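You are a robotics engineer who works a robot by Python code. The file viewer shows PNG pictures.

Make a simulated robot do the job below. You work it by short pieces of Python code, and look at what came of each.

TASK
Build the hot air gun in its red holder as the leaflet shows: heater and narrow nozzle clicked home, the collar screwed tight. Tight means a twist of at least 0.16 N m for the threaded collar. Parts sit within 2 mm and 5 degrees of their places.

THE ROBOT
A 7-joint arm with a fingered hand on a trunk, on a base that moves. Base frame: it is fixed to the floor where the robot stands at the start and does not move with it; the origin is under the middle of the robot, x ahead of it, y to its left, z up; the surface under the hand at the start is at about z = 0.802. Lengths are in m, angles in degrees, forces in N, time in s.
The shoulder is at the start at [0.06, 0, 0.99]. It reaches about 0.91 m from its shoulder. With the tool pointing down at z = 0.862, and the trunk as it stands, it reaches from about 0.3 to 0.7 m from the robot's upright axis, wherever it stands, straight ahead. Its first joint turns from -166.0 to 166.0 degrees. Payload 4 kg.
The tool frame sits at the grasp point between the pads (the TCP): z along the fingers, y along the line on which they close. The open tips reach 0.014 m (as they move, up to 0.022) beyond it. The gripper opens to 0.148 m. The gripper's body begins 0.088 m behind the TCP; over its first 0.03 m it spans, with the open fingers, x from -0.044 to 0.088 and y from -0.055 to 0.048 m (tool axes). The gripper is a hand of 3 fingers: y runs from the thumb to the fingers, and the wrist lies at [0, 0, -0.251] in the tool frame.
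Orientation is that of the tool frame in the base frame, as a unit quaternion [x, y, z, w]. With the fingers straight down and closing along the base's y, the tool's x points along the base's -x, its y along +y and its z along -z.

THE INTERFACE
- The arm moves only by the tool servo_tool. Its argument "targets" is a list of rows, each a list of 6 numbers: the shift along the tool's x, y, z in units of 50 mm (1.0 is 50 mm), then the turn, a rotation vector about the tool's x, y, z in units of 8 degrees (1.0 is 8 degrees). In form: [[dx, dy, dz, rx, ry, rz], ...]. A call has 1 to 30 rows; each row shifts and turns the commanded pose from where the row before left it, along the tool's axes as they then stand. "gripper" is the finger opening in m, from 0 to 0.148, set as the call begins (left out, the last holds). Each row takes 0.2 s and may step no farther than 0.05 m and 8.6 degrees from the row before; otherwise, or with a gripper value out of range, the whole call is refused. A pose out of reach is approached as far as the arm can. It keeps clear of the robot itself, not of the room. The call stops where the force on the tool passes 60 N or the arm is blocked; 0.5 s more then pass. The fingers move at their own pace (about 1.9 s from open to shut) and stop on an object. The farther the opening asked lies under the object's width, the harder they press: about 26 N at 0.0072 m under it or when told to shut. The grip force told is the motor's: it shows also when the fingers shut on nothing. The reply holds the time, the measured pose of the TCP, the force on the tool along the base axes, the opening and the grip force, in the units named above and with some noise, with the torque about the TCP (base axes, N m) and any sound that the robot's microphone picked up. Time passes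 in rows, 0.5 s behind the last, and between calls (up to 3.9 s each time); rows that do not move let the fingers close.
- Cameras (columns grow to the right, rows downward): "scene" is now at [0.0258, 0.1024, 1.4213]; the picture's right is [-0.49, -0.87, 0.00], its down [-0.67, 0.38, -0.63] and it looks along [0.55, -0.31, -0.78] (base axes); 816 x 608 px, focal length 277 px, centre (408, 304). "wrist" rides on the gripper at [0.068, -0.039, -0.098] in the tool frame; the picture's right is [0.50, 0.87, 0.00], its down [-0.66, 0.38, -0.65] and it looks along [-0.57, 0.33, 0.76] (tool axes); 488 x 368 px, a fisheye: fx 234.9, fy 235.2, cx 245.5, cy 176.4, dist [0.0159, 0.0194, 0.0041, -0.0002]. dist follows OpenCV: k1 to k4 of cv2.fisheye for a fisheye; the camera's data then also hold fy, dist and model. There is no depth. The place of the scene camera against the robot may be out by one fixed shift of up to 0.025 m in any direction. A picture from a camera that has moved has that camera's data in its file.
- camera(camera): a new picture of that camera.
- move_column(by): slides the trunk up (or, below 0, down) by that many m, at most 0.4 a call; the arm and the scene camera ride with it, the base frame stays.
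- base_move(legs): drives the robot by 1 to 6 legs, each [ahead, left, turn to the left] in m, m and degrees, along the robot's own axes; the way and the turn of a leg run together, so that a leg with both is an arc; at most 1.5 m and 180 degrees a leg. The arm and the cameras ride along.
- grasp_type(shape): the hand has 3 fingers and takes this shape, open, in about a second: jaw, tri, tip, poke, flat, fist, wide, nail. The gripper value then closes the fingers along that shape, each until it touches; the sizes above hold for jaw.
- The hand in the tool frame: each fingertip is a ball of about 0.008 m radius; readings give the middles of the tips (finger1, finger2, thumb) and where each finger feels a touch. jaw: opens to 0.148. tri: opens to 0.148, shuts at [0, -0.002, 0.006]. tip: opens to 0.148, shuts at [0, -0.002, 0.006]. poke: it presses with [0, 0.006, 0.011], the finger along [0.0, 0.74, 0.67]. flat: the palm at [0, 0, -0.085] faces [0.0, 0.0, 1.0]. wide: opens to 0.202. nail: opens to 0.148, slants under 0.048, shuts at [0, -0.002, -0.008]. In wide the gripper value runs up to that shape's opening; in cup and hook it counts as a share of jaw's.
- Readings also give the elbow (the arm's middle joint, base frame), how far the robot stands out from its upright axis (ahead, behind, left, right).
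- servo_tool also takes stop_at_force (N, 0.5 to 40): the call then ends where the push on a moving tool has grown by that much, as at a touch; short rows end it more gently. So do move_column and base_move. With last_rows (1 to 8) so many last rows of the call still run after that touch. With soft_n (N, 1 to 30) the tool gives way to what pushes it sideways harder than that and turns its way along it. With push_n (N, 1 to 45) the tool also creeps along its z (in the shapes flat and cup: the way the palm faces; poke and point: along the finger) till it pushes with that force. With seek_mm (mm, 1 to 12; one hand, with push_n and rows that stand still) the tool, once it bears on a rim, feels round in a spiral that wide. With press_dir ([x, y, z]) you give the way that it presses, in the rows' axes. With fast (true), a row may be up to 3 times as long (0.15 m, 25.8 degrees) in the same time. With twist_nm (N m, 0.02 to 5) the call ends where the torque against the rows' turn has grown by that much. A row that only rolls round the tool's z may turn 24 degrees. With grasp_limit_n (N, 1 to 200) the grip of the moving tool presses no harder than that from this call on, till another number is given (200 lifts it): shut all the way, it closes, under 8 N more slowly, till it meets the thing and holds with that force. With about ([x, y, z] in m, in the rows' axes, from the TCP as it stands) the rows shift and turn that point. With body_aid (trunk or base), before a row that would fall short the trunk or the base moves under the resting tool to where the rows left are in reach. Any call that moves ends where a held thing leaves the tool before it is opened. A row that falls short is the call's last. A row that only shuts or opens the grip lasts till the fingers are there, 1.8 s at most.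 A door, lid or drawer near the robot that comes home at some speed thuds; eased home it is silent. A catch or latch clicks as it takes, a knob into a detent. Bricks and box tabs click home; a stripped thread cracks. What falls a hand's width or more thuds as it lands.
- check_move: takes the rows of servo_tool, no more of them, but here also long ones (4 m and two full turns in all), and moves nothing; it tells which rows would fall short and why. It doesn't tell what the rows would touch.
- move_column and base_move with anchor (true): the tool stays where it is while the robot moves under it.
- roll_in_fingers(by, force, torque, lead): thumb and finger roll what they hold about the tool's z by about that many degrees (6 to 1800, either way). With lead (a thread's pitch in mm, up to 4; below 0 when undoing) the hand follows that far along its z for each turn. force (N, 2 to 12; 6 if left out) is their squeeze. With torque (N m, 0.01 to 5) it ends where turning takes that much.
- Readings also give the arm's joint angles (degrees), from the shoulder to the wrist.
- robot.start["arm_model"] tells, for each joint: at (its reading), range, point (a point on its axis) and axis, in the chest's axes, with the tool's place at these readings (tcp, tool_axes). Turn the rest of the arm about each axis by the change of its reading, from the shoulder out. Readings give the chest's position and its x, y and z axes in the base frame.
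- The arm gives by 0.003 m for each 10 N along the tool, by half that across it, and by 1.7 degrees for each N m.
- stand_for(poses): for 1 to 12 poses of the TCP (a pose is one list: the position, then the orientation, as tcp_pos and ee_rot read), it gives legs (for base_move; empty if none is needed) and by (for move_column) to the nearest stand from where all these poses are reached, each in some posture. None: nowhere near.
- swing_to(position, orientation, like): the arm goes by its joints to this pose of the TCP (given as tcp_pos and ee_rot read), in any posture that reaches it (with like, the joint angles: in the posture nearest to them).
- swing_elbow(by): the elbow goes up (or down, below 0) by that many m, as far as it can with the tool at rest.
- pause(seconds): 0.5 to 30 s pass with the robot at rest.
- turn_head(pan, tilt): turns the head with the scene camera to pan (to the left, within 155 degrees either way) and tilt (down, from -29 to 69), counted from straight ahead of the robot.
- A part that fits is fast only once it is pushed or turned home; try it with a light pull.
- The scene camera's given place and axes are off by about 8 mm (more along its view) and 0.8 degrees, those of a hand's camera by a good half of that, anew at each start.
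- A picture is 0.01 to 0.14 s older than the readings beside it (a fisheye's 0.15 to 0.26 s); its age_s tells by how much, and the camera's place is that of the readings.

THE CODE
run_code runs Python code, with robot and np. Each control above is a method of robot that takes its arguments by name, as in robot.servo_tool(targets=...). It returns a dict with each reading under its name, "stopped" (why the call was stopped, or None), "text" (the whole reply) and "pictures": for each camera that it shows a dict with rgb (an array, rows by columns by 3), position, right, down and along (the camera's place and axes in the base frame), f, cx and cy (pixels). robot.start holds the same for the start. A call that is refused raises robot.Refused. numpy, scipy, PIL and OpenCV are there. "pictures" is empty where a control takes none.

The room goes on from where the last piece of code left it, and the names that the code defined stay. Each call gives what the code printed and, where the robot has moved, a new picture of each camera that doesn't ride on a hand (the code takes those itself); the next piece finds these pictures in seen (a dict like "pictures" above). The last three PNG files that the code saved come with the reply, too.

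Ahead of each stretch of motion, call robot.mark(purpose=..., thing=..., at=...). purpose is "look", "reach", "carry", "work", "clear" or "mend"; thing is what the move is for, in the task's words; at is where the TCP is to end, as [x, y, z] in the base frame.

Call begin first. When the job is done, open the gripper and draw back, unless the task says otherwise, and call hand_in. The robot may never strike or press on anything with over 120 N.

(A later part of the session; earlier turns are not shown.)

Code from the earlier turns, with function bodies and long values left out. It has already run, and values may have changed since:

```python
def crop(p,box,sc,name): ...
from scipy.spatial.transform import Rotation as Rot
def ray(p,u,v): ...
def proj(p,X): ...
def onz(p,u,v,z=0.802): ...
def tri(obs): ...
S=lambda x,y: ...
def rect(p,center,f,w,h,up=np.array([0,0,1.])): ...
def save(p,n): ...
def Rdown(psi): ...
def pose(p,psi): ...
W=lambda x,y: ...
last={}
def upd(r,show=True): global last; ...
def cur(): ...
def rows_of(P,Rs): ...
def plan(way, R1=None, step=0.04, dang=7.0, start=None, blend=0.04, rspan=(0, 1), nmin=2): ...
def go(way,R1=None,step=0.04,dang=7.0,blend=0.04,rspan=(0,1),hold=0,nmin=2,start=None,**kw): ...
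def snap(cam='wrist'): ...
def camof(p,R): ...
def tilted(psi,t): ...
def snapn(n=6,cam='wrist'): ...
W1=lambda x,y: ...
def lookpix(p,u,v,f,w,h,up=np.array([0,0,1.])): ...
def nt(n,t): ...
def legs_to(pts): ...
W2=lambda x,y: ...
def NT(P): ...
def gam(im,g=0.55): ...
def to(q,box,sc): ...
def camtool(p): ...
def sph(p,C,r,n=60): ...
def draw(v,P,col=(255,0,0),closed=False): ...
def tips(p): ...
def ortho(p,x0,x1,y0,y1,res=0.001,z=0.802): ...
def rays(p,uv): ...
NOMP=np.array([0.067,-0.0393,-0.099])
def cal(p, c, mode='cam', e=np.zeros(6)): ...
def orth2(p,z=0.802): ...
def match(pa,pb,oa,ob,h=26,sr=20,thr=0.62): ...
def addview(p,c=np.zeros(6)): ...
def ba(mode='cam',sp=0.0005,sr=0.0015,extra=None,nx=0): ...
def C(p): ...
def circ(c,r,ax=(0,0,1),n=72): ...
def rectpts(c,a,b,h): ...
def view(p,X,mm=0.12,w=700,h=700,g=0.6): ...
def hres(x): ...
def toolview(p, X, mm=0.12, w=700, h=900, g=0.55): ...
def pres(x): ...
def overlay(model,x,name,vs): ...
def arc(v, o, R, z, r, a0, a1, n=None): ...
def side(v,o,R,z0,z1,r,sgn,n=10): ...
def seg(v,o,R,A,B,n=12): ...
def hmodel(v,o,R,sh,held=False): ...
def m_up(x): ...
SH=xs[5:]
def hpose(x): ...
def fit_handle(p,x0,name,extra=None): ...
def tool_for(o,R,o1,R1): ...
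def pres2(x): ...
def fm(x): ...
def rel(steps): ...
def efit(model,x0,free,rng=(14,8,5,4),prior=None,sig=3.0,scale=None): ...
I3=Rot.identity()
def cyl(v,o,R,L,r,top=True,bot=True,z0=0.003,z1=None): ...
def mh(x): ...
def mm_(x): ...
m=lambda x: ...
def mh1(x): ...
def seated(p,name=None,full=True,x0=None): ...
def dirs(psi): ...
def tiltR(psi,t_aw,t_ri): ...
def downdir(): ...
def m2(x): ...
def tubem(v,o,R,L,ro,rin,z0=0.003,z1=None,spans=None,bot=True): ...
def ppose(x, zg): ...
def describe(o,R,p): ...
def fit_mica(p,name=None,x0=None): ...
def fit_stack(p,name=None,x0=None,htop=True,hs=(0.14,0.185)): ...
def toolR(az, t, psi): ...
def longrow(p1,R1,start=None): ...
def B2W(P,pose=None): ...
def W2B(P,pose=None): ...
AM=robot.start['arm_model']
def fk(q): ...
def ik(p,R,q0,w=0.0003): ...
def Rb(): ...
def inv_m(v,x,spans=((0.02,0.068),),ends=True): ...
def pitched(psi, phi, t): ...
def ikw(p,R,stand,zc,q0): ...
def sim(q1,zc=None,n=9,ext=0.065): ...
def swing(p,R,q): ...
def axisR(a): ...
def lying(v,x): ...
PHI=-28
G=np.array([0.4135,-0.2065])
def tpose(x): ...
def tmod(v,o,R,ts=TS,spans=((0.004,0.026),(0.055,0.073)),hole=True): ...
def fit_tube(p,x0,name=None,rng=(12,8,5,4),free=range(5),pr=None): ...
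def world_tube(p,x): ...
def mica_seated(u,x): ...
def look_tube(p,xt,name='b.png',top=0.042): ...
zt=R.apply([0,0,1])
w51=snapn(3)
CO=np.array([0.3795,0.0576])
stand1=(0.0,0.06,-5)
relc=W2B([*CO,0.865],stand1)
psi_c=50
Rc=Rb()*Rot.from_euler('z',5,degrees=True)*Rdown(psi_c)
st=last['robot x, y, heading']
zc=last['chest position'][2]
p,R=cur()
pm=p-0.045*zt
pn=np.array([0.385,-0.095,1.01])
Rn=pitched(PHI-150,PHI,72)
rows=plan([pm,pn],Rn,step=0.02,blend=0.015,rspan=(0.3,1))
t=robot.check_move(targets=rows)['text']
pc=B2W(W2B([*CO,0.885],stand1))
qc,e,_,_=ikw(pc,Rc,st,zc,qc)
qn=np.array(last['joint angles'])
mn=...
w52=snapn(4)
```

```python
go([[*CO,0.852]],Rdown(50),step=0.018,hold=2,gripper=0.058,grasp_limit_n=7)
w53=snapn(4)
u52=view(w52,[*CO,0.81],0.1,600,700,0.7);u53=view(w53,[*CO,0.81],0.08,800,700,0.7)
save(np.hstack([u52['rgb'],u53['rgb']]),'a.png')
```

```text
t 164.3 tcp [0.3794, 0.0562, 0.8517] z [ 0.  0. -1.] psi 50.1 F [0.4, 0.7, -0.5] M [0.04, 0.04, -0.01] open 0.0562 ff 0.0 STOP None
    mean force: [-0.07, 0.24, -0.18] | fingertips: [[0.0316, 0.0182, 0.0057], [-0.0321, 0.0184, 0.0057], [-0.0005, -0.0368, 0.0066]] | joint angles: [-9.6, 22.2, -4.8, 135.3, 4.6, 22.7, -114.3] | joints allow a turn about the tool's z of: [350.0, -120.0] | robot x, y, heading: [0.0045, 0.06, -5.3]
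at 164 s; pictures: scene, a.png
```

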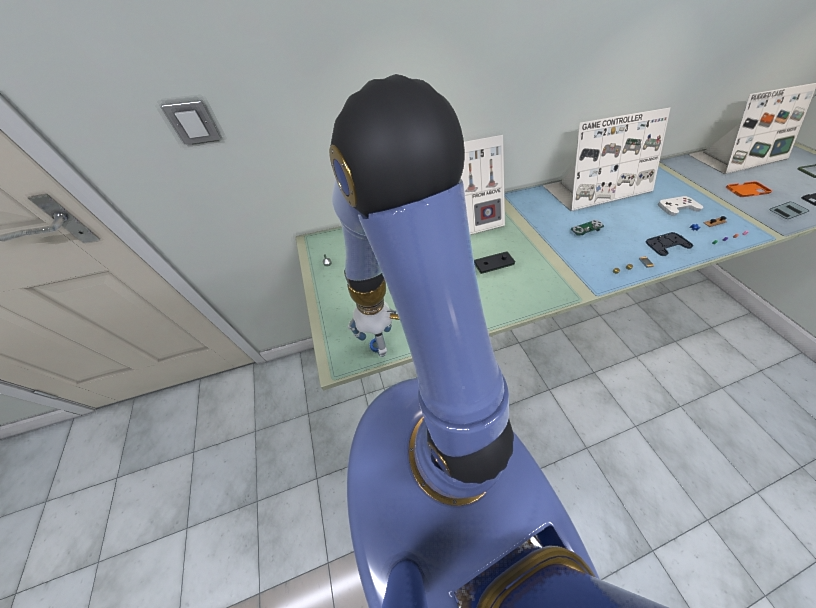

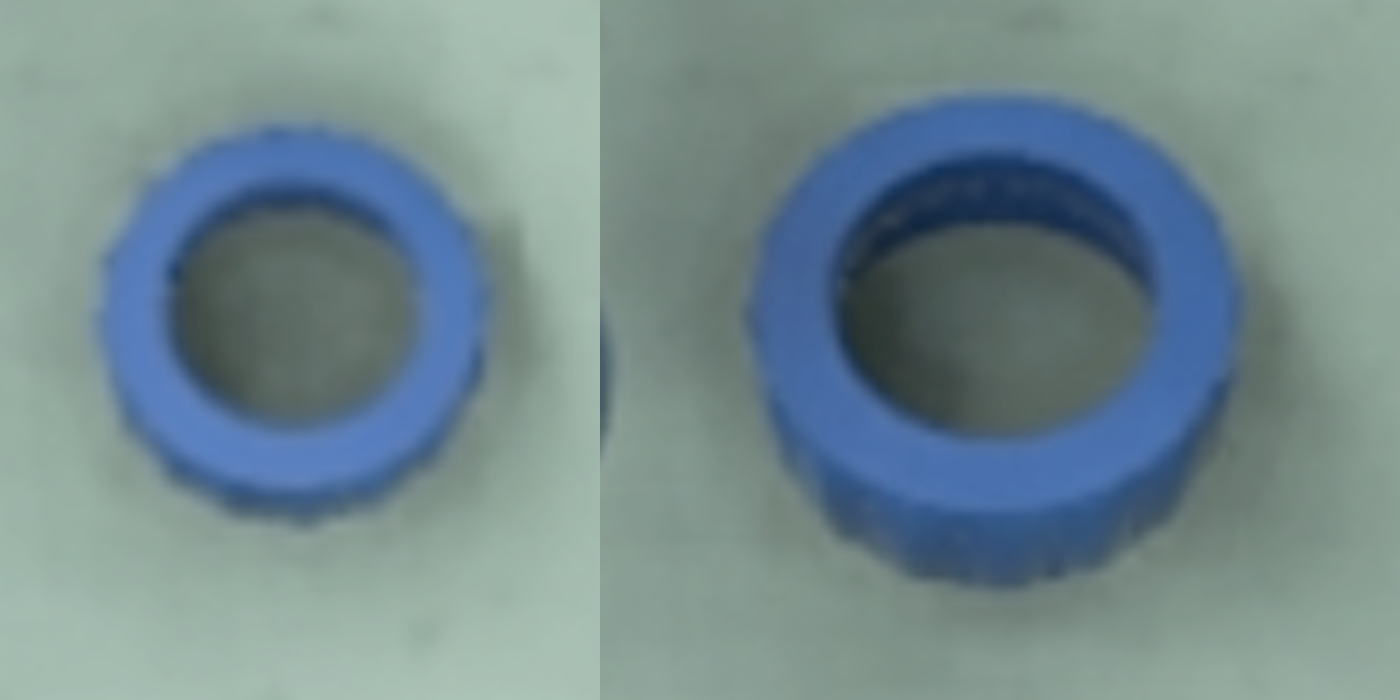

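```python
def cmod(v,o,R,H,ro,rin,held=False):
    m=[arc(v,o,R,H,rin,-180,172)]
    if held: m+=[arc(v,o,R,H,ro,105,150),arc(v,o,R,H,ro,-150,-105),arc(v,o,R,0,ro+0.0003,-28,28)]
    else: m+=[arc(v,o,R,H,ro,100,260),arc(v,o,R,0,ro+0.0003,-60,60)]
    return m
def m3(x): return cmod(u53,np.array([x[0],x[1],0.802]),I3,*x[2:5])+cmod(u52,np.array([x[0]+x[5],x[1]+x[6],0.802]),I3,*x[2:5])
xc=efit(m3,[*CO,0.017,0.0186,0.0125,0,0],range(7),rng=(18,10,6),prior=lambda x:[x[5]/.0015,x[6]/.0015]);print(xc,efit.rms,efit.sd,xc[:2]-cur()[0][:2]);overlay(m3,xc,'a.png',[u52,u53])
```

```text
[0.3804 0.0594 0.014  0.0188 0.0128 0.0005 0.0009] 1.7107854917409822 [0.0001 0.0002 0.0004 0.0001 0.0001 0.0001 0.0001] [0.001  0.0032]
at 164 s; pictures: a.png
```

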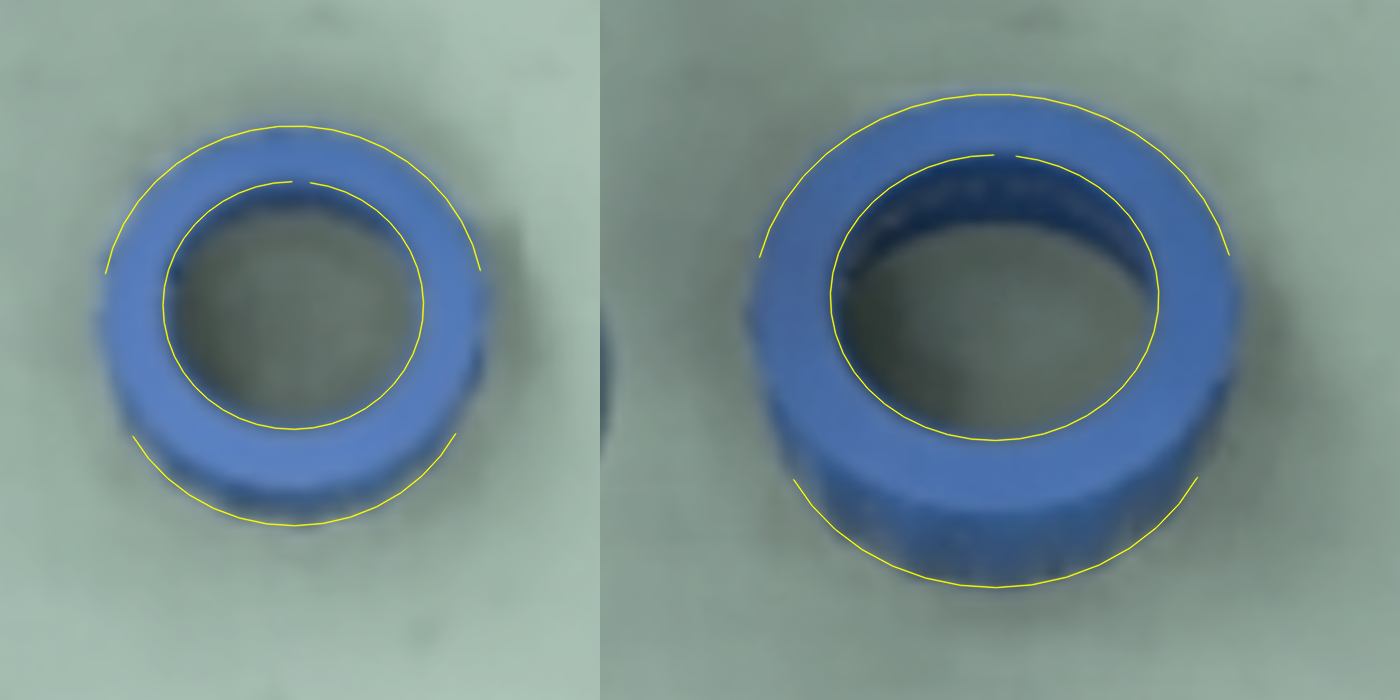

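```python
p,_=cur();d=np.array([0.3803,0.0588,0.8175])-p
upd(robot.servo_tool(targets=rel([d*[.5,.5,.2],d*[.5,.5,.2]]+[d*[0,0,.15]]*3+[d*[0,0,.075]]*2+[[0,0,0]]),stop_at_force=2.5))
w54=snapn(3)
u54=view(w54,[*CO,0.81],0.09,900,700,0.7)
xc4=efit(lambda x:cmod(u54,np.array(x[:3]),I3,0.014,0.0188,0.0127),[*xc[:2],0.802],range(3),rng=(18,10,6),prior=lambda x:[(x[2]-0.802)/.001]);print(xc4,xc4-cur()[0])
for T in tips(w54): draw(u54,sph(u54,T,0.008),(0,255,0))
overlay(lambda x:cmod(u54,np.array(x[:3]),I3,0.014,0.0188,0.0127),xc4,'a.png',[u54])
```

```text
t 166.7 tcp [0.3795, 0.0601, 0.8173] z [ 0.  0. -1.] psi 50.1 F [-0.9, -0.5, -0.1] M [-0.02, 0.02, -0.01] open 0.0562 ff 0.1 STOP stopped in row 8: the force on the tool changed by as much as was asked; the commanded pose now lies on the row's line, as far along as the tool got
    fingertips: [[0.0316, 0.0182, 0.0057], [-0.0321, 0.0184, 0.0057], [-0.0005, -0.0368, 0.0066]] | joint angles: [-8.8, 28.4, -3.2, 135.1, 5.2, 16.6, -114.3] | joints allow a turn about the tool's z of: [350.0, -130.0] | robot x, y, heading: [0.0045, 0.06, -5.3] | stopped in row 8: the force on the tool changed by as much as was asked; the commanded pose now lies on the row's line, as far along as the tool got
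[0.3799 0.0598 0.8025] [ 0.0004 -0.0003 -0.0148]
at 167 s; pictures: scene, a.png
```

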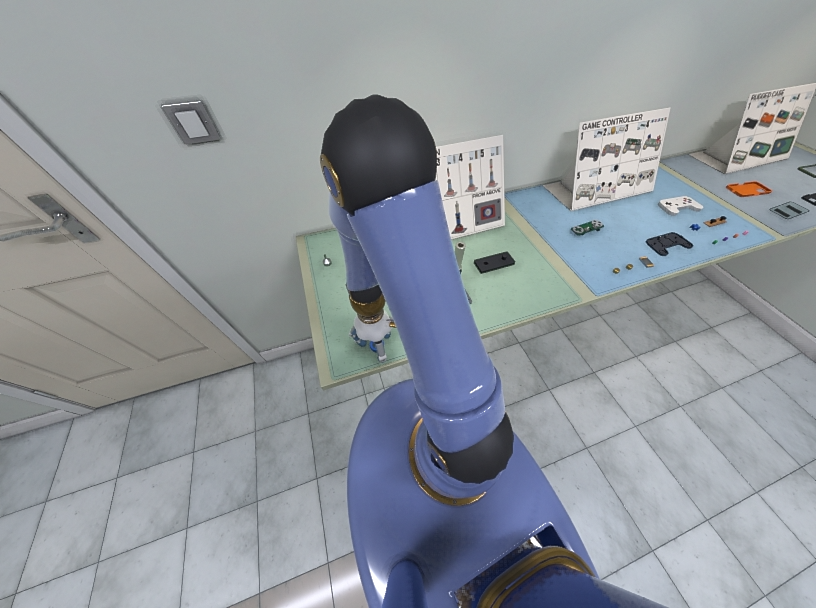

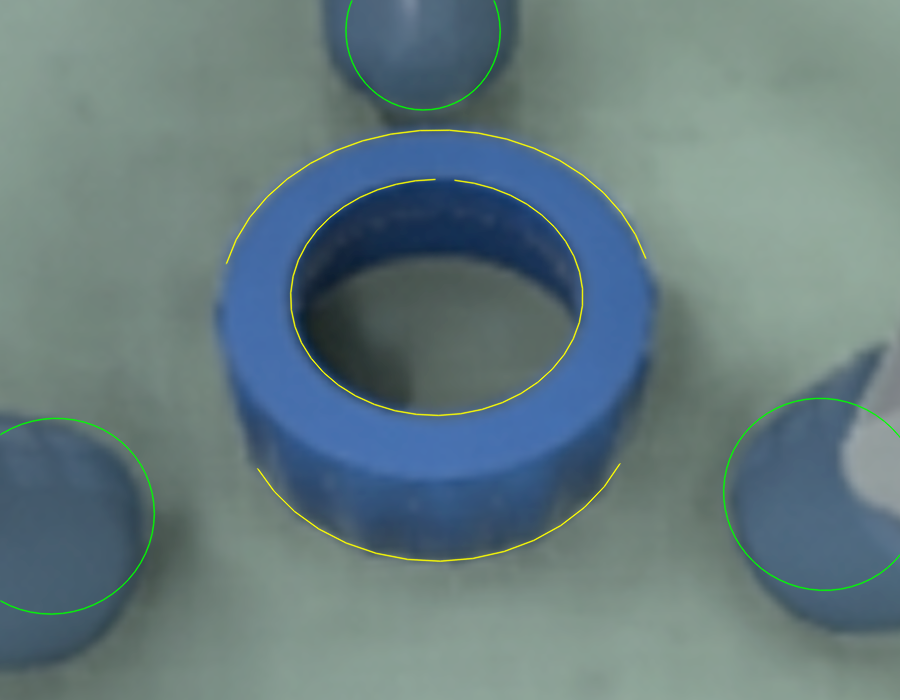

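```python
upd(robot.servo_tool(targets=[[0]*6]*2,gripper=0.0,grasp_limit_n=7))
assert last['opening']>0.025
G=np.array([0.4128,-0.2063])
robot.mark(purpose='carry',thing='collar over the steel tube',at=[*G,0.96])
p,R=cur()
rows=rel([[0,0,0.004],[0,0,0.008],[0,0,0.012]])
rows+=plan([[p[0],p[1],0.93],[0.40,-0.08,1.085],[*G,1.075],[*G,1.056]],Rdown(55),step=0.03,blend=0.04,start=(p+[0,0,0.024],R))+[[0]*6]*2
t=robot.check_move(targets=rows)['text'];assert t.startswith('every'),t
upd(robot.servo_tool(targets=rows,grasp_limit_n=10))
w55=snapn(4)
T=np.array(w55['tcp_pos']);save(view(w55,T-[0,0,0.03],0.09,800,1000,0.7),'a.png')
```

```text
t 168.4 tcp [0.3795, 0.0601, 0.8171] z [ 0.  0. -1.] psi 50.1 F [0.2, 0.2, 0.0] M [-0.01, 0.01, -0.01] open 0.0325 ff 7.2 STOP None
    mean force: [-0.13, 0.01, -0.01] | fingertips: [[0.0212, 0.0114, 0.0059], [-0.0211, 0.0116, 0.0058], [0.0003, -0.0235, 0.0064]] | touch: [[0.0171, 0.0095, 0.006], [-0.0144, 0.0103, 0.0062], [-0.0005, -0.0171, 0.006]] | joint angles: [-8.8, 28.4, -3.2, 135.1, 5.2, 16.6, -114.3] | joints allow a turn about the tool's z of: [350.0, -130.0] | robot x, y, heading: [0.0045, 0.06, -5.3]
t 172.9 tcp [0.4128, -0.2068, 1.0571] z [ 0.0004 -0.002  -1.    ] psi 54.8 F [0.0, -1.0, 0.7] M [-0.02, -0.03, 0.01] open 0.031 ff 10.1 STOP None
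    mean force: [0.0, -0.01, -0.04] | fingertips: [[0.0212, 0.0114, 0.0059], [-0.0211, 0.0116, 0.0058], [0.0003, -0.0235, 0.0064]] | touch: [[0.0171, 0.0092, 0.0059], [-0.0163, 0.0102, 0.0058], [-0.0009, -0.0175, 0.0063]] | joint angles: [16.0, 16.7, -18.8, 97.5, 5.7, 66.6, -156.4] | joints allow a turn about the tool's z of: [360.0, -20.0] | robot x, y, heading: [0.0045, 0.06, -5.3]
at 173 s; pictures: scene, a.png
```

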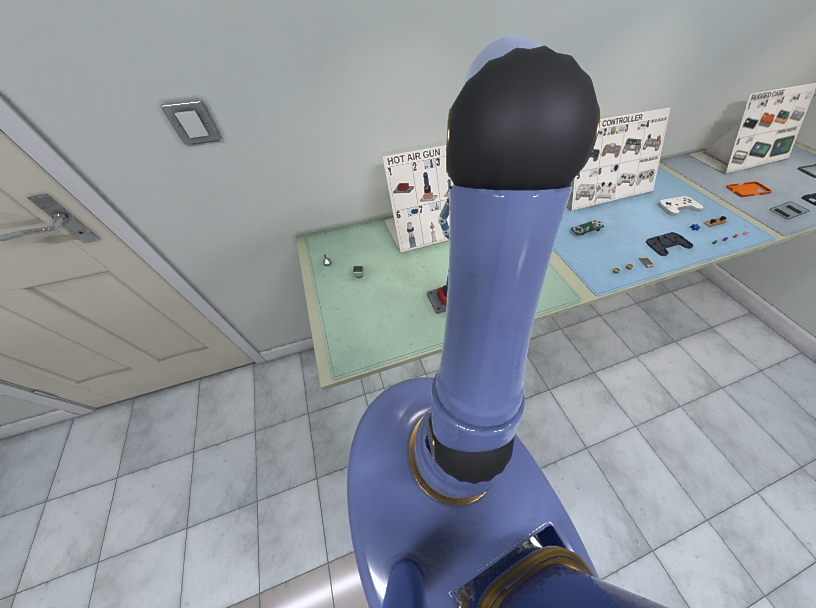

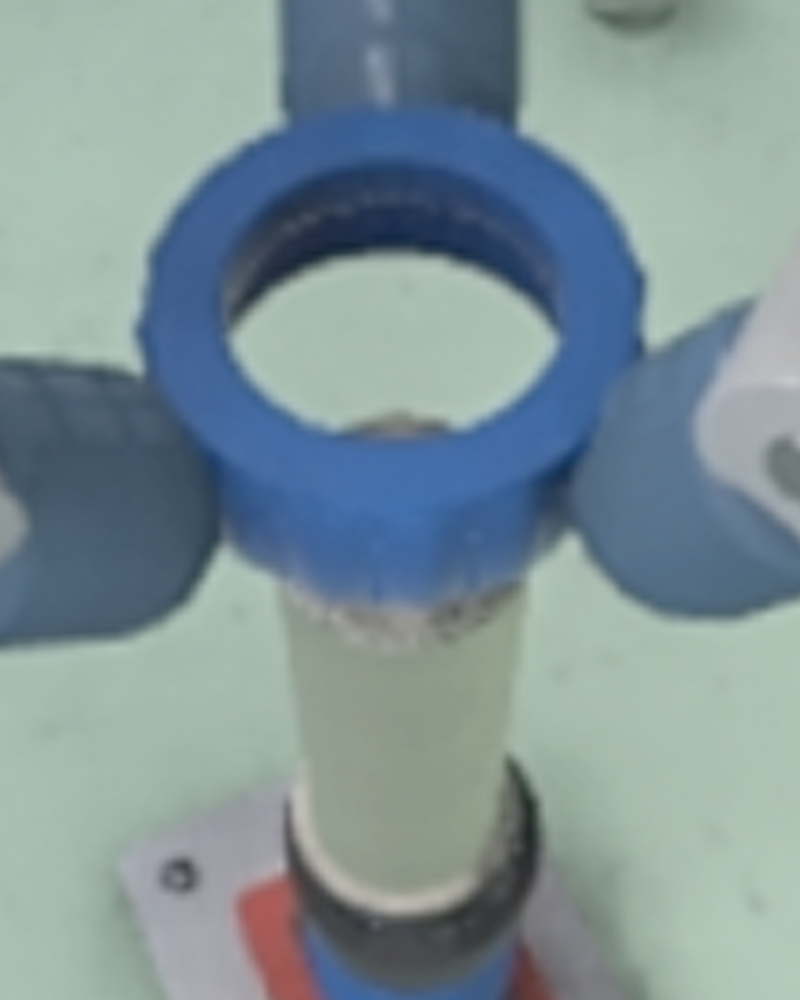

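```python
def fit_collar(p,u,x0=None):
    T=np.array(p['tcp_pos']);gc=tips(p).mean(0)
    m=lambda x:cmod(u,*ppose(x,0.009),0.014,0.0188,0.0127,True)
    x=efit(m,x0 if x0 is not None else [gc[0],gc[1],T[2]-0.006,0,0],range(5),rng=(16,10,6,4),scale=[.001]*3+[1,1],prior=lambda x:[(x[0]-gc[0])/0.0007,(x[1]-gc[1])/0.0007,(x[2]-T[2]+0.006)/0.0007,x[3]/1,x[4]/1])
    print('collar',describe(*ppose(x,0.009),p),'rms %.2f'%efit.rms);return x,m
def fit_tubetop(p,u,x0=None,spans=(0.01,0.066),toparcs=((-55,55),)):
    def m(x):
        R=Rot.from_rotvec([x[3],x[4],0],degrees=True);o=np.array(x[:3])-R.apply([0,0,0.076])
        return [side(u,o,R,*spans,0.012,1,16),side(u,o,R,*spans,0.012,-1,16),arc(u,o,R,0.001,0.0142,-80,40)]+[arc(u,o,R,0.0752,0.012,a,b) for a,b in toparcs]
    x=efit(m,x0 if x0 is not None else [*G,1.0225,0,0],range(5),rng=(22,12,8,5),scale=[.001]*3+[1,1],prior=lambda x:[(x[2]-1.0225)/0.001,x[3]/0.7,x[4]/0.7])
    print('tube top',describe(np.array(x[:3]),Rot.from_rotvec([x[3],x[4],0],degrees=True),p),'rms %.2f'%efit.rms);return x,m
u55=view(w55,T-[0,0,0.03],0.09,800,1000,0.7)
xc5,ma=fit_collar(w55,u55);xtt,mb=fit_tubetop(w55,u55,toparcs=((-55,55),(160,200)))
overlay(lambda x:ma(xc5)+mb(xtt),None,'a.png',[u55])
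```

```text
collar end [ 0.4128 -0.2058  1.043 ]  end-tcp away 0.8 right -0.5 z -14.1 mm; lower end leans away 0.65 right -0.13 deg rms 1.71
tube top end [ 0.4128 -0.2075  1.0236]  end-tcp away -0.6 right 0.4 z -33.5 mm; lower end leans away -0.41 right -0.02 deg rms 1.46
at 173 s; pictures: a.png
```

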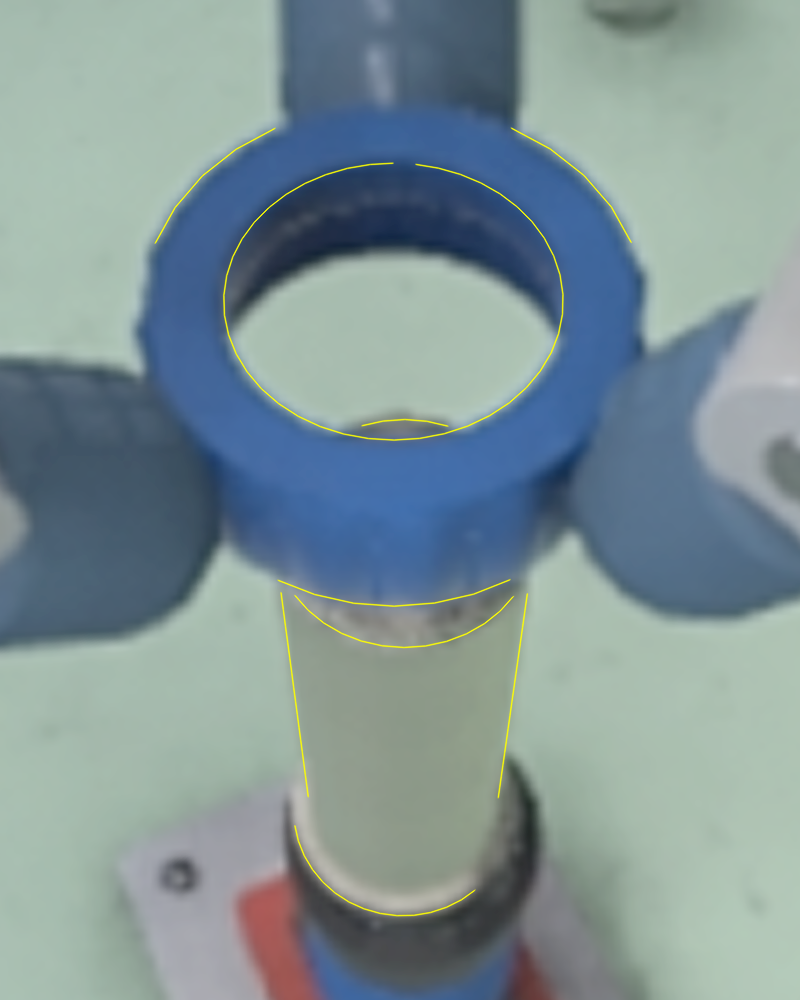

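```python
p=snapn(6); print(p.keys())
u=view(p,[*G,1.02],0.14,700,900,0.55); save(u,'a.png'); save(p,'b.png')
```

```text
dict_keys(['position', 'right', 'down', 'along', 'f', 'cx', 'cy', 'fy', 'dist', 'model', 'age_s', 'rgb', 'cam', 'spread', 'tcp_pos', 'ee_rot', 'fingertips', 'opening', 'joint angles', 'robot x, y, heading', 'chest position', 'head pan, tilt'])
at 173 s; pictures: a.png, b.png
```

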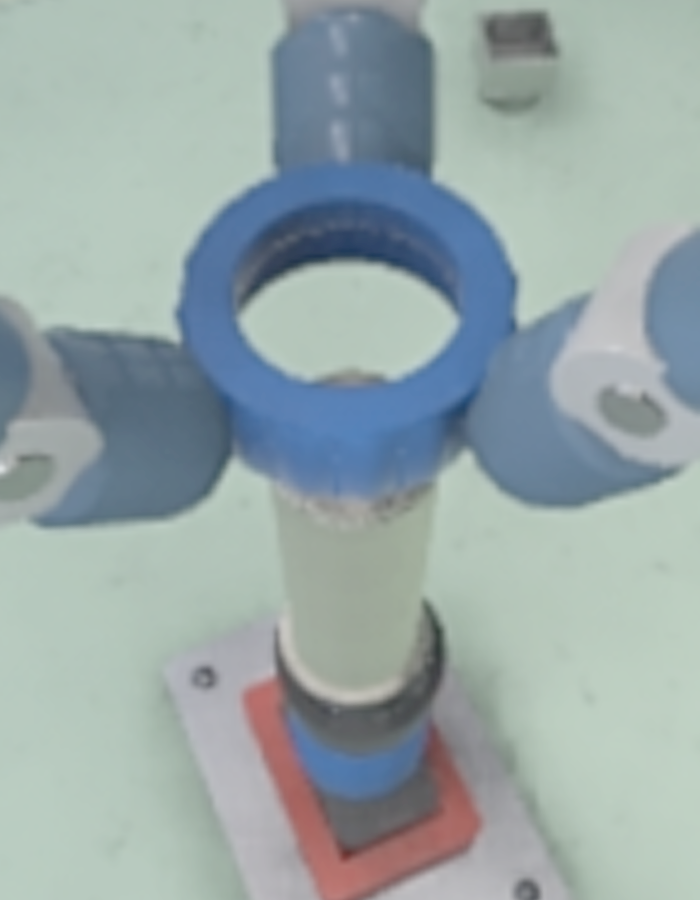

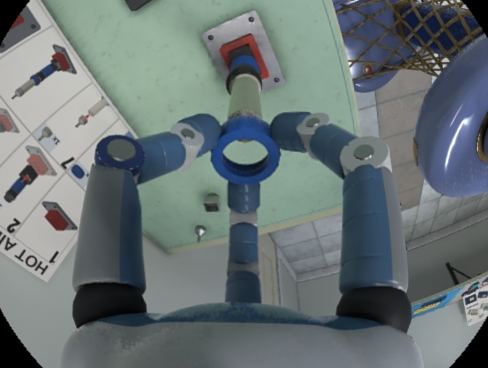

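```python
aw,ri=dirs(55)
robot.mark(purpose='carry',thing='collar',at=[0.4128,-0.2075,0.952])
d=-0.0012*aw+0.0008*ri
rows=rel([d*0.5+[0,0,-0.005],d*0.5+[0,0,-0.005]]+[[0,0,-0.004]]*4)+[[0]*6]*2
r=upd(robot.servo_tool(targets=rows,stop_at_force=2.5))
w56=snapn(6)
u=view(w56,[*G,1.02],0.1,700,900,0.55); save(u,'a.png')
```

```text
t 174.8 tcp [0.4138, -0.2079, 1.0309] z [ 0.0009 -0.0039 -1.    ] psi 54.8 F [-0.1, -0.2, 0.3] M [0.01, 0.0, 0.0] open 0.031 ff 10.2 STOP None
    mean force: [0.4, 0.25, -0.03] | fingertips: [[0.0212, 0.0114, 0.0059], [-0.0201, 0.0126, 0.0061], [0.0003, -0.0235, 0.0064]] | touch: [[0.0174, 0.0096, 0.0058], [-0.0158, 0.0096, 0.0063], [-0.0009, -0.017, 0.0058]] | joint angles: [14.3, 18.5, -21.3, 100.1, 7.3, 62.6, -157.9] | joints allow a turn about the tool's z of: [360.0, -20.0] | robot x, y, heading: [0.0045, 0.06, -5.3]
at 175 s; pictures: scene, a.png
```

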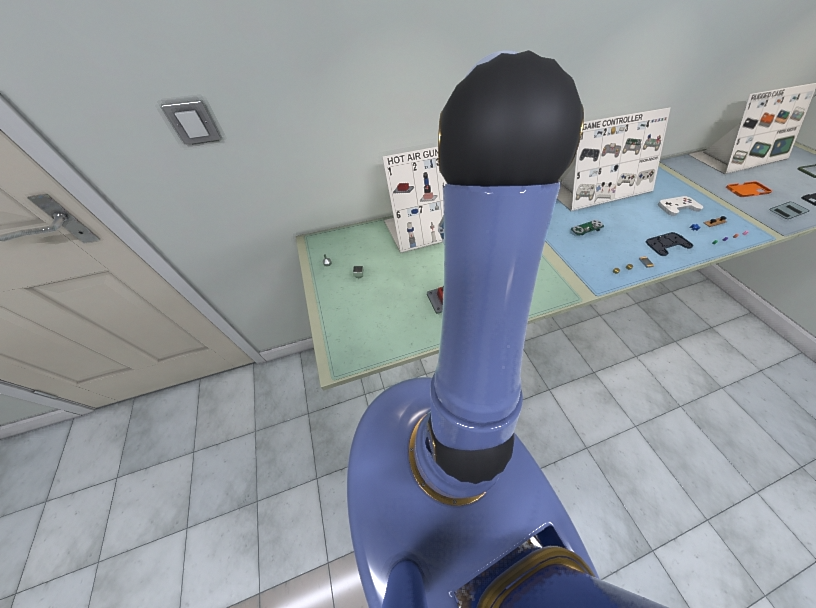

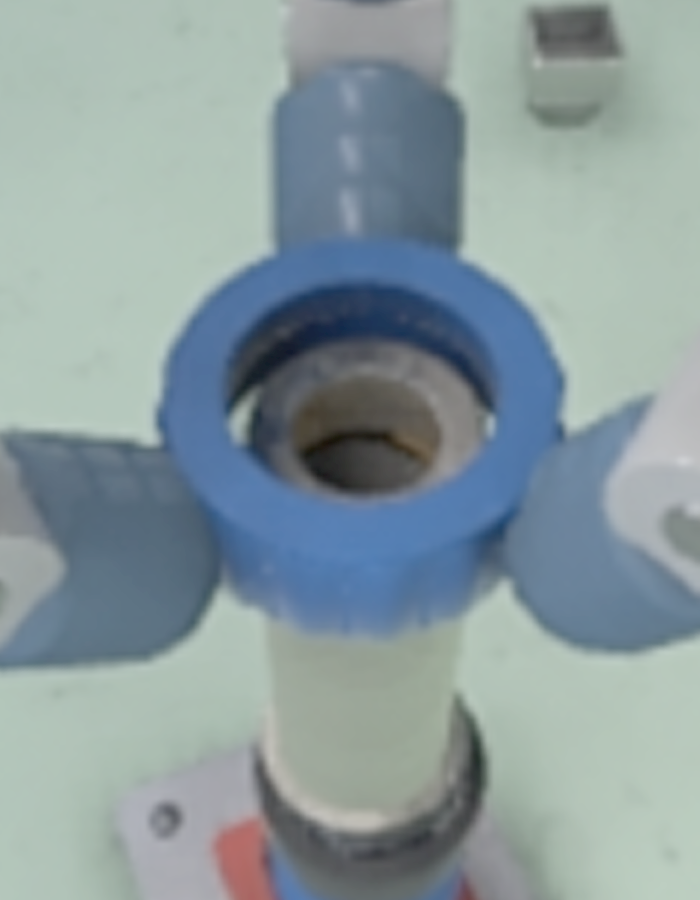

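```python
xc,mc=fit_collar(w56,u)
def mt(x):
    R=Rot.from_rotvec([x[3],x[4],0],degrees=True);o=np.array(x[:3])-R.apply([0,0,0.076])
    return [side(u,o,R,0.008,0.042,0.012,1,16),side(u,o,R,0.008,0.042,0.012,-1,16),arc(u,o,R,0.001,0.0142,-80,40),arc(u,o,R,0.0755,0.012,100,260),arc(u,o,R,0.0758,x[5],-180,172)]
xt=efit(mt,[0.4128,-0.2075,1.0236,0,0,0.0075],range(6),rng=(16,10,8,5),scale=[.001]*3+[1,1,.001],prior=lambda x:[(x[2]-1.0230)/0.001,x[3]/0.7,x[4]/0.7])
print(xt,describe(np.array(xt[:3]),Rot.from_rotvec([xt[3],xt[4],0],degrees=True),w56),efit.rms,efit.sd)
overlay(lambda x:mc(xc)+mt(xt),None,'a.png',[u])
```

```text
collar end [ 0.4138 -0.2069  1.0166]  end-tcp away 0.8 right -0.6 z -14.3 mm; lower end leans away 0.37 right -0.11 deg rms 1.46
[ 0.4139 -0.2075  1.0236 -0.3935  0.2389  0.0072] end [ 0.4139 -0.2075  1.0236]  end-tcp away 0.4 right -0.1 z -7.3 mm; lower end leans away -0.46 right 0.03 deg 1.1165962373717833 [0.0003 0.0004 0.0006 0.2272 0.1831 0.0001]
at 175 s; pictures: a.png
```

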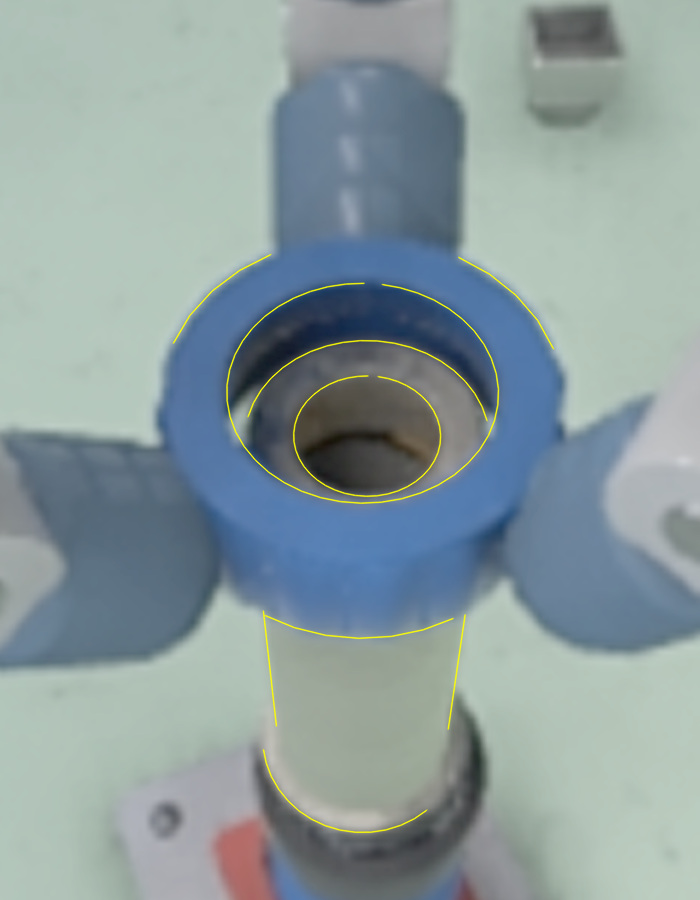

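```python
steps=[0.0002*ri+[0,0,-0.003],0.0001*ri+[0,0,-0.003],[0,0,-0.003]]+[np.array([0,0,-0.0049])-0.00005*aw+0.00002*ri]*11
rows=rel(steps)+[[0]*6]*2
r=upd(robot.servo_tool(targets=rows,stop_at_force=2.5))
w57=snapn(6)
u=view(w57,[*G,last['tcp_pos'][2]-0.005],0.1,700,1000,0.55); save(u,'a.png'); save(w57,'b.png')
```

```text
t 178.2 tcp [0.4133, -0.2081, 0.9675] z [ 0.0004 -0.002  -1.    ] psi 54.8 F [0.2, 0.1, -0.1] M [0.0, -0.02, -0.02] open 0.0314 ff 10.2 STOP None
    mean force: [0.31, 0.49, -0.44] | fingertips: [[0.0215, 0.0115, 0.0052], [-0.021, 0.0114, 0.0058], [0.0003, -0.0235, 0.0064]] | touch: [[0.0159, 0.0092, 0.0058], [-0.0156, 0.0096, 0.0059], [-0.0014, -0.0177, 0.0065]] | joint angles: [15.8, 23.4, -19.5, 105.2, 9.4, 52.9, -159.5] | joints allow a turn about the tool's z of: [360.0, -20.0] | robot x, y, heading: [0.0045, 0.06, -5.3]
at 178 s; pictures: scene, a.png, b.png
```

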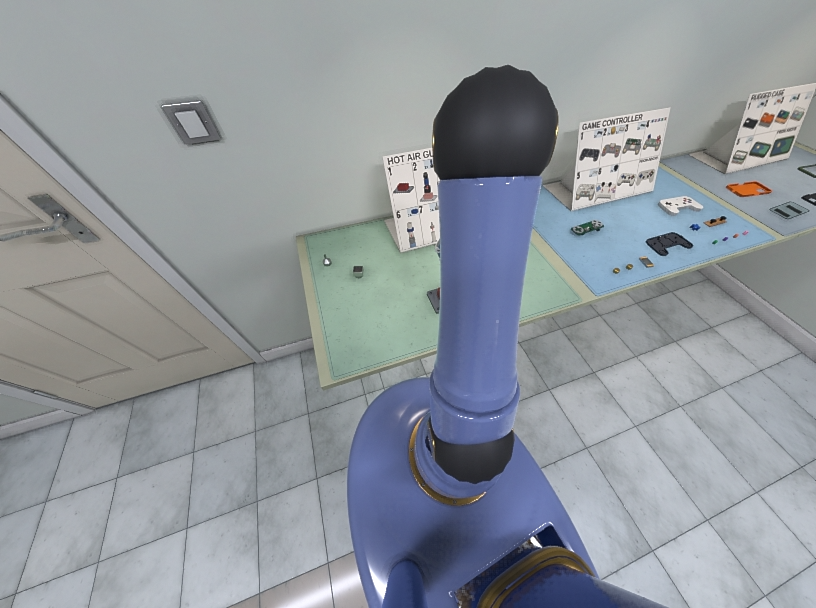

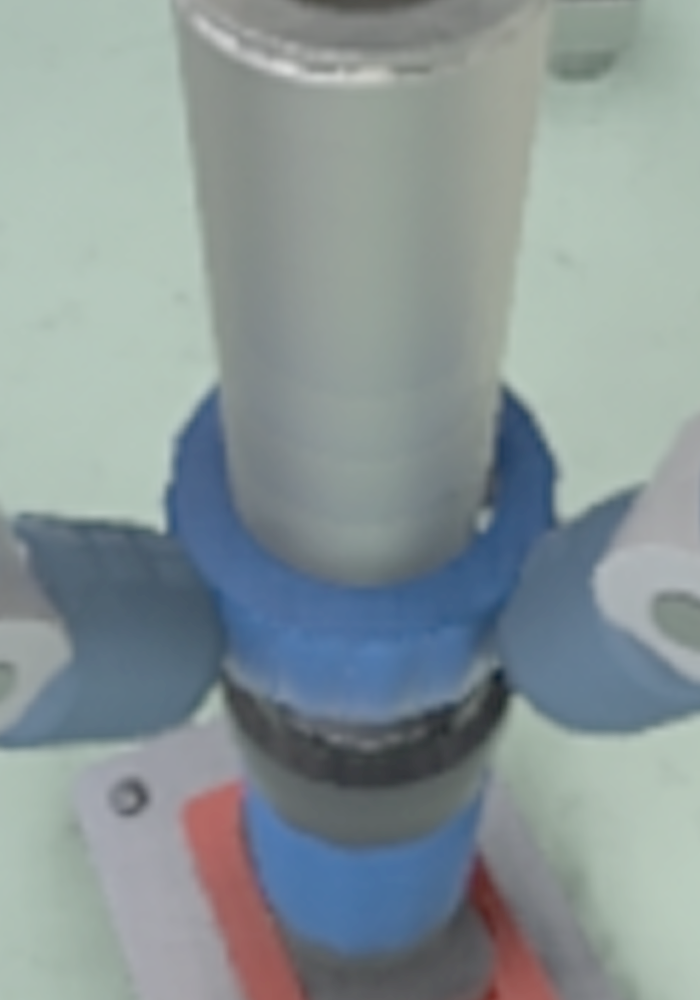

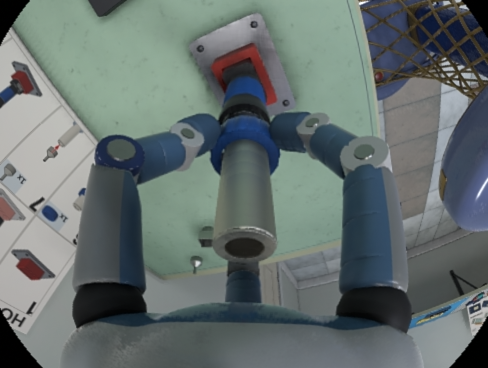

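```python
rows=rel([[0,0,-0.002]]*10)+[[0]*6]*2
r=upd(robot.servo_tool(targets=rows,stop_at_force=3))
w58=snapn(6)
u=view(w58,[*G,last['tcp_pos'][2]-0.005],0.1,700,1000,0.55); save(u,'a.png'); save(w58,'b.png')
```

```text
t 180.1 tcp [0.413, -0.2087, 0.9575] z [ 0.0024 -0.0015 -1.    ] psi 54.8 F [0.6, 0.3, 0.4] M [-0.01, -0.05, -0.03] open 0.0314 ff 9.5 STOP stopped in row 7: the force on the tool changed by as much as was asked; the commanded pose now lies on the row's line, as far along as the tool got
    fingertips: [[0.0215, 0.0115, 0.0052], [-0.0213, 0.0111, 0.0049], [0.0003, -0.0235, 0.0064]] | touch: [[0.0173, 0.0077, 0.0052], [-0.0155, 0.0105, 0.0058], [-0.0007, -0.0179, 0.0048]] | joint angles: [16.1, 24.3, -19.1, 105.9, 9.8, 51.3, -159.8] | joints allow a turn about the tool's z of: [360.0, -70.0] | robot x, y, heading: [0.0045, 0.06, -5.3] | stopped in row 7: the force on the tool changed by as much as was asked; the commanded pose now lies on the row's line, as far along as the tool got
at 180 s; pictures: scene, a.png, b.png
```

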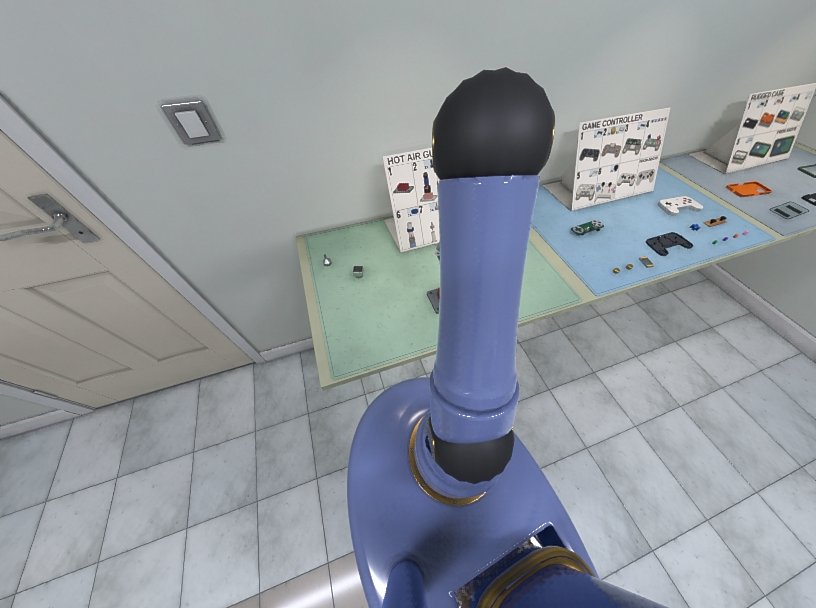

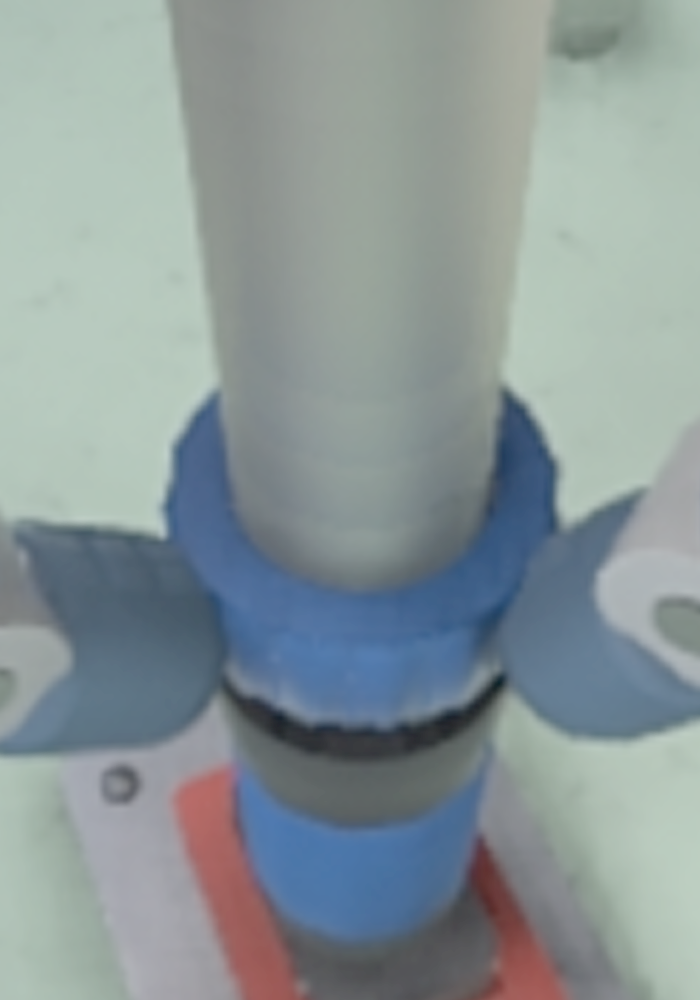

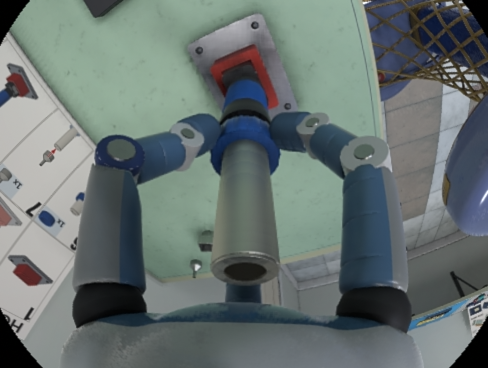

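```python
print(AM['range'])
print(SH)
rows=[[0,0,0,0,0,3.0]]*13
r=robot.check_move(targets=rows); print(r['text'])
```

```text
[[-164.0, 164.0], [-84.0, 118.0], [-147.0, 147.0], [2.0, 147.0], [-164.0, 164.0], [-115.0, 115.0], [-172.0, 172.0]]
[0.1365 0.0079 0.0136 0.1223 0.0178 0.1011 0.0596 0.0167 0.0458 0.0299
 0.043 ]
every row is in reach
fingertips at the last pose, as now bent (base frame): [[0.396, -0.225, 0.953], [0.408, -0.185, 0.953], [0.436, -0.215, 0.952]]
at 180 s; pictures: scene
```

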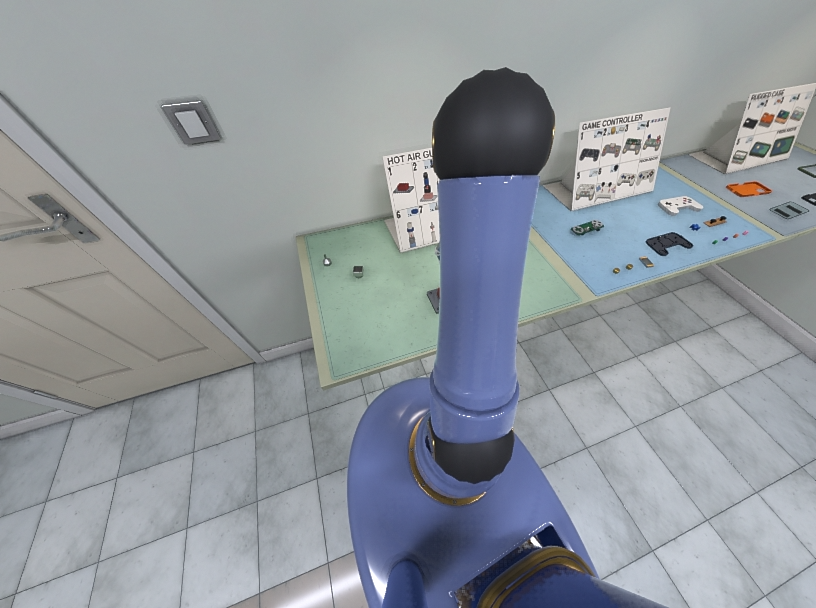

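```python
robot.mark(purpose='work',thing='collar',at=[0.413,-0.2085,0.951])
def roll(degs): return [[0,0,0,0,0,float(d)/8] for d in degs]
rows=roll([8,14]+[20]*14+[10])+[[0]*6]*2
r=upd(robot.servo_tool(targets=rows,push_n=3,twist_nm=0.12))
w59=snapn(6)
u=view(w59,[*G,last['tcp_pos'][2]-0.005],0.1,700,1000,0.55); save(u,'a.png'); save(w59,'b.png')
```

```text
t 184.1 tcp [0.414, -0.2075, 0.9563] z [ 0.0024 -0.0032 -1.    ] psi 102.9 F [2.9, 1.0, 2.8] M [0.04, 0.0, 0.01] open 0.0328 ff 10.2 STOP None
    mean force: [0.99, 0.2, 2.4] | fingertips: [[0.0215, 0.0115, 0.0052], [-0.0207, 0.0116, 0.007], [0.0, -0.0229, 0.0054]] | touch: [[0.0162, 0.0092, 0.0051], [-0.0157, 0.0101, 0.0059], [-0.0003, -0.017, 0.0053]] | joint angles: [-20.9, 50.5, -77.1, 106.2, 53.3, 69.7, 118.0] | joints allow a turn about the tool's z of: [60.0, -360.0] | robot x, y, heading: [0.0045, 0.06, -5.3]
at 184 s; pictures: scene, a.png, b.png
```

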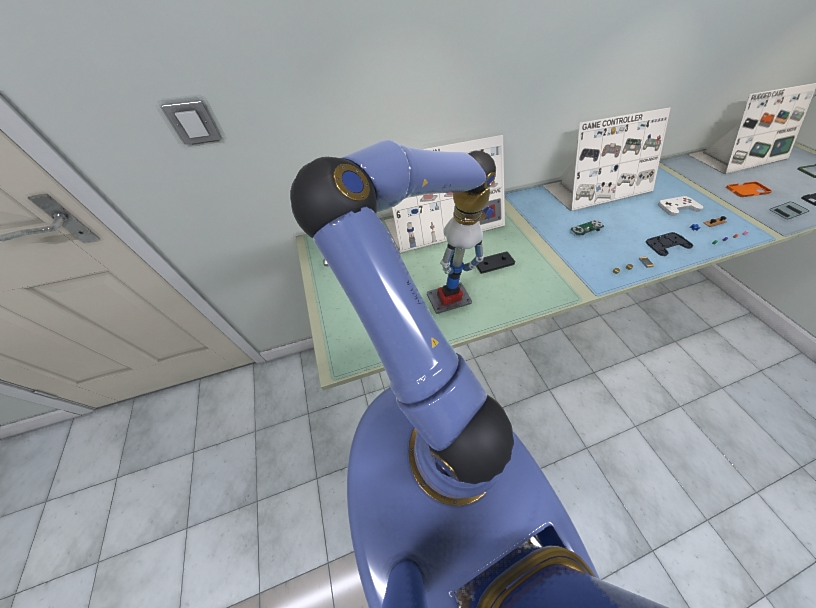

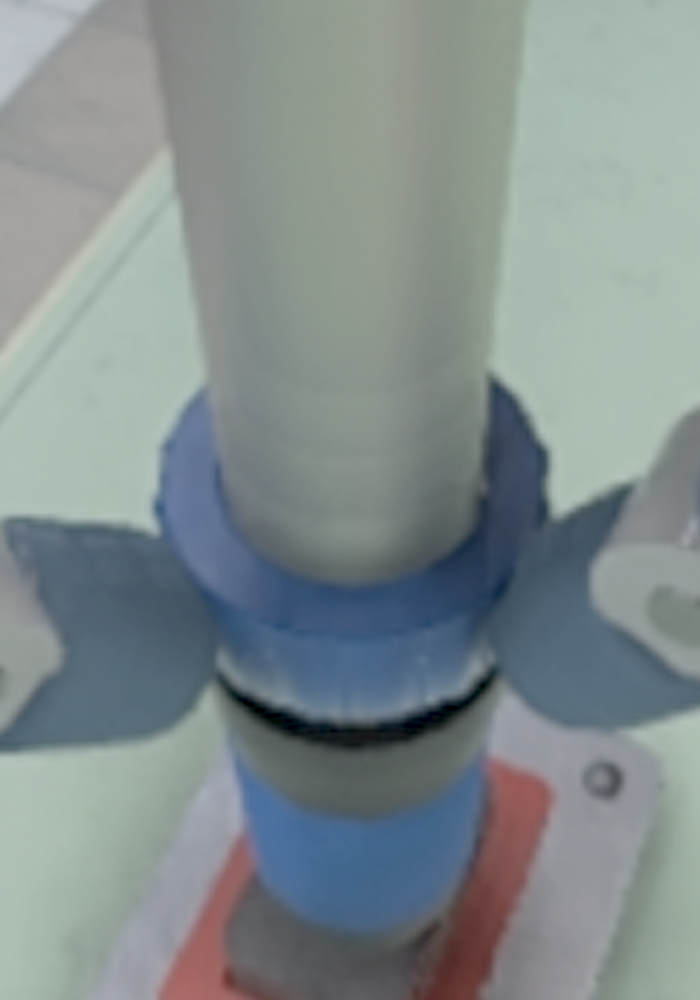

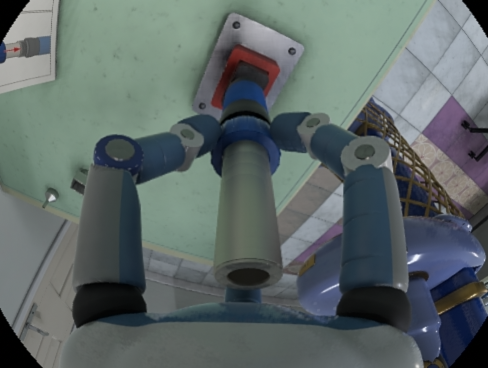

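```python
def gunfit(p,name=None):
    T=np.array(p['tcp_pos']); u=view(p,[T[0],T[1],T[2]-0.005],0.1,700,1000,0.55); u2=view(p,[T[0],T[1],1.0236],0.06,700,700,0.55)
    L,rh,rt,zs,rs,zb1,zb0,rb,a,b,zf=SH
    def m(x):
        # x: gun axis point at the handle's top (3), tilts, collar drop (collar top above handle top), collar xy offsets
        R=Rot.from_rotvec([x[3],x[4],0],degrees=True);o=np.array(x[:3])-R.apply([0,0,L])
        oc=np.array(x[:3])+R.apply([x[6],x[7],x[5]-0.014])
        return [arc(u,o,R,zs,rs,-40,40),arc(u,o,R,zb1,rb,-50,50),arc(u,o,R,zb0,rb,-35,35),
                side(u,o,R,L+0.025,L+0.05,0.012,1),side(u,o,R,L+0.025,L+0.05,0.012,-1),
                arc(u2,o,R,L+0.0762,0.0072,-180,172),arc(u2,o,R,L+0.0755,0.012,110,250),
                arc(u,oc,R,0.014,0.0127,-70,70),arc(u,oc,R,0.014,0.0188,95,130),arc(u,oc,R,0.014,0.0188,-130,-95),arc(u,oc,R,0,0.0191,-28,28)]
    x=efit(m,[T[0],T[1],0.947,0,0,T[2]-0.947,0,0],range(8),rng=(22,14,8,5),scale=[.001]*3+[1,1]+[.001]*3,prior=lambda x:[x[6]/0.0002,x[7]/0.0002])
    print('handle top-tcp',((x[:3]-T)*1e3).round(2),'tilt',x[3:5].round(2),'collar top above handle top %.2f'%(x[5]*1e3),'off',(x[6:]*1e3).round(2),'rms %.2f'%efit.rms,'abs',x[:3].round(4))
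    if name: overlay(m,x,name,[u,u2])
    return x
for p,n in((w57,None),(w58,'a.png'),(w59,'b.png')): gunfit(p,n)
```

```text
handle top-tcp [  0.32   0.38 -19.93] tilt [ 0.16 -0.79] collar top above handle top 20.51 off [ 0.04 -0.01] rms 1.77 abs [ 0.4136 -0.2077  0.9476]
handle top-tcp [-0.33  0.23 -9.78] tilt [ 0.32 -0.87] collar top above handle top 11.08 off [ 0.09 -0.  ] rms 1.54 abs [ 0.4127 -0.2085  0.9477]
handle top-tcp [-0.67  0.   -8.07] tilt [ 0.56 -1.  ] collar top above handle top 9.32 off [ 0.04 -0.03] rms 1.48 abs [ 0.4133 -0.2075  0.9482]
at 184 s; pictures: a.png, b.png
```

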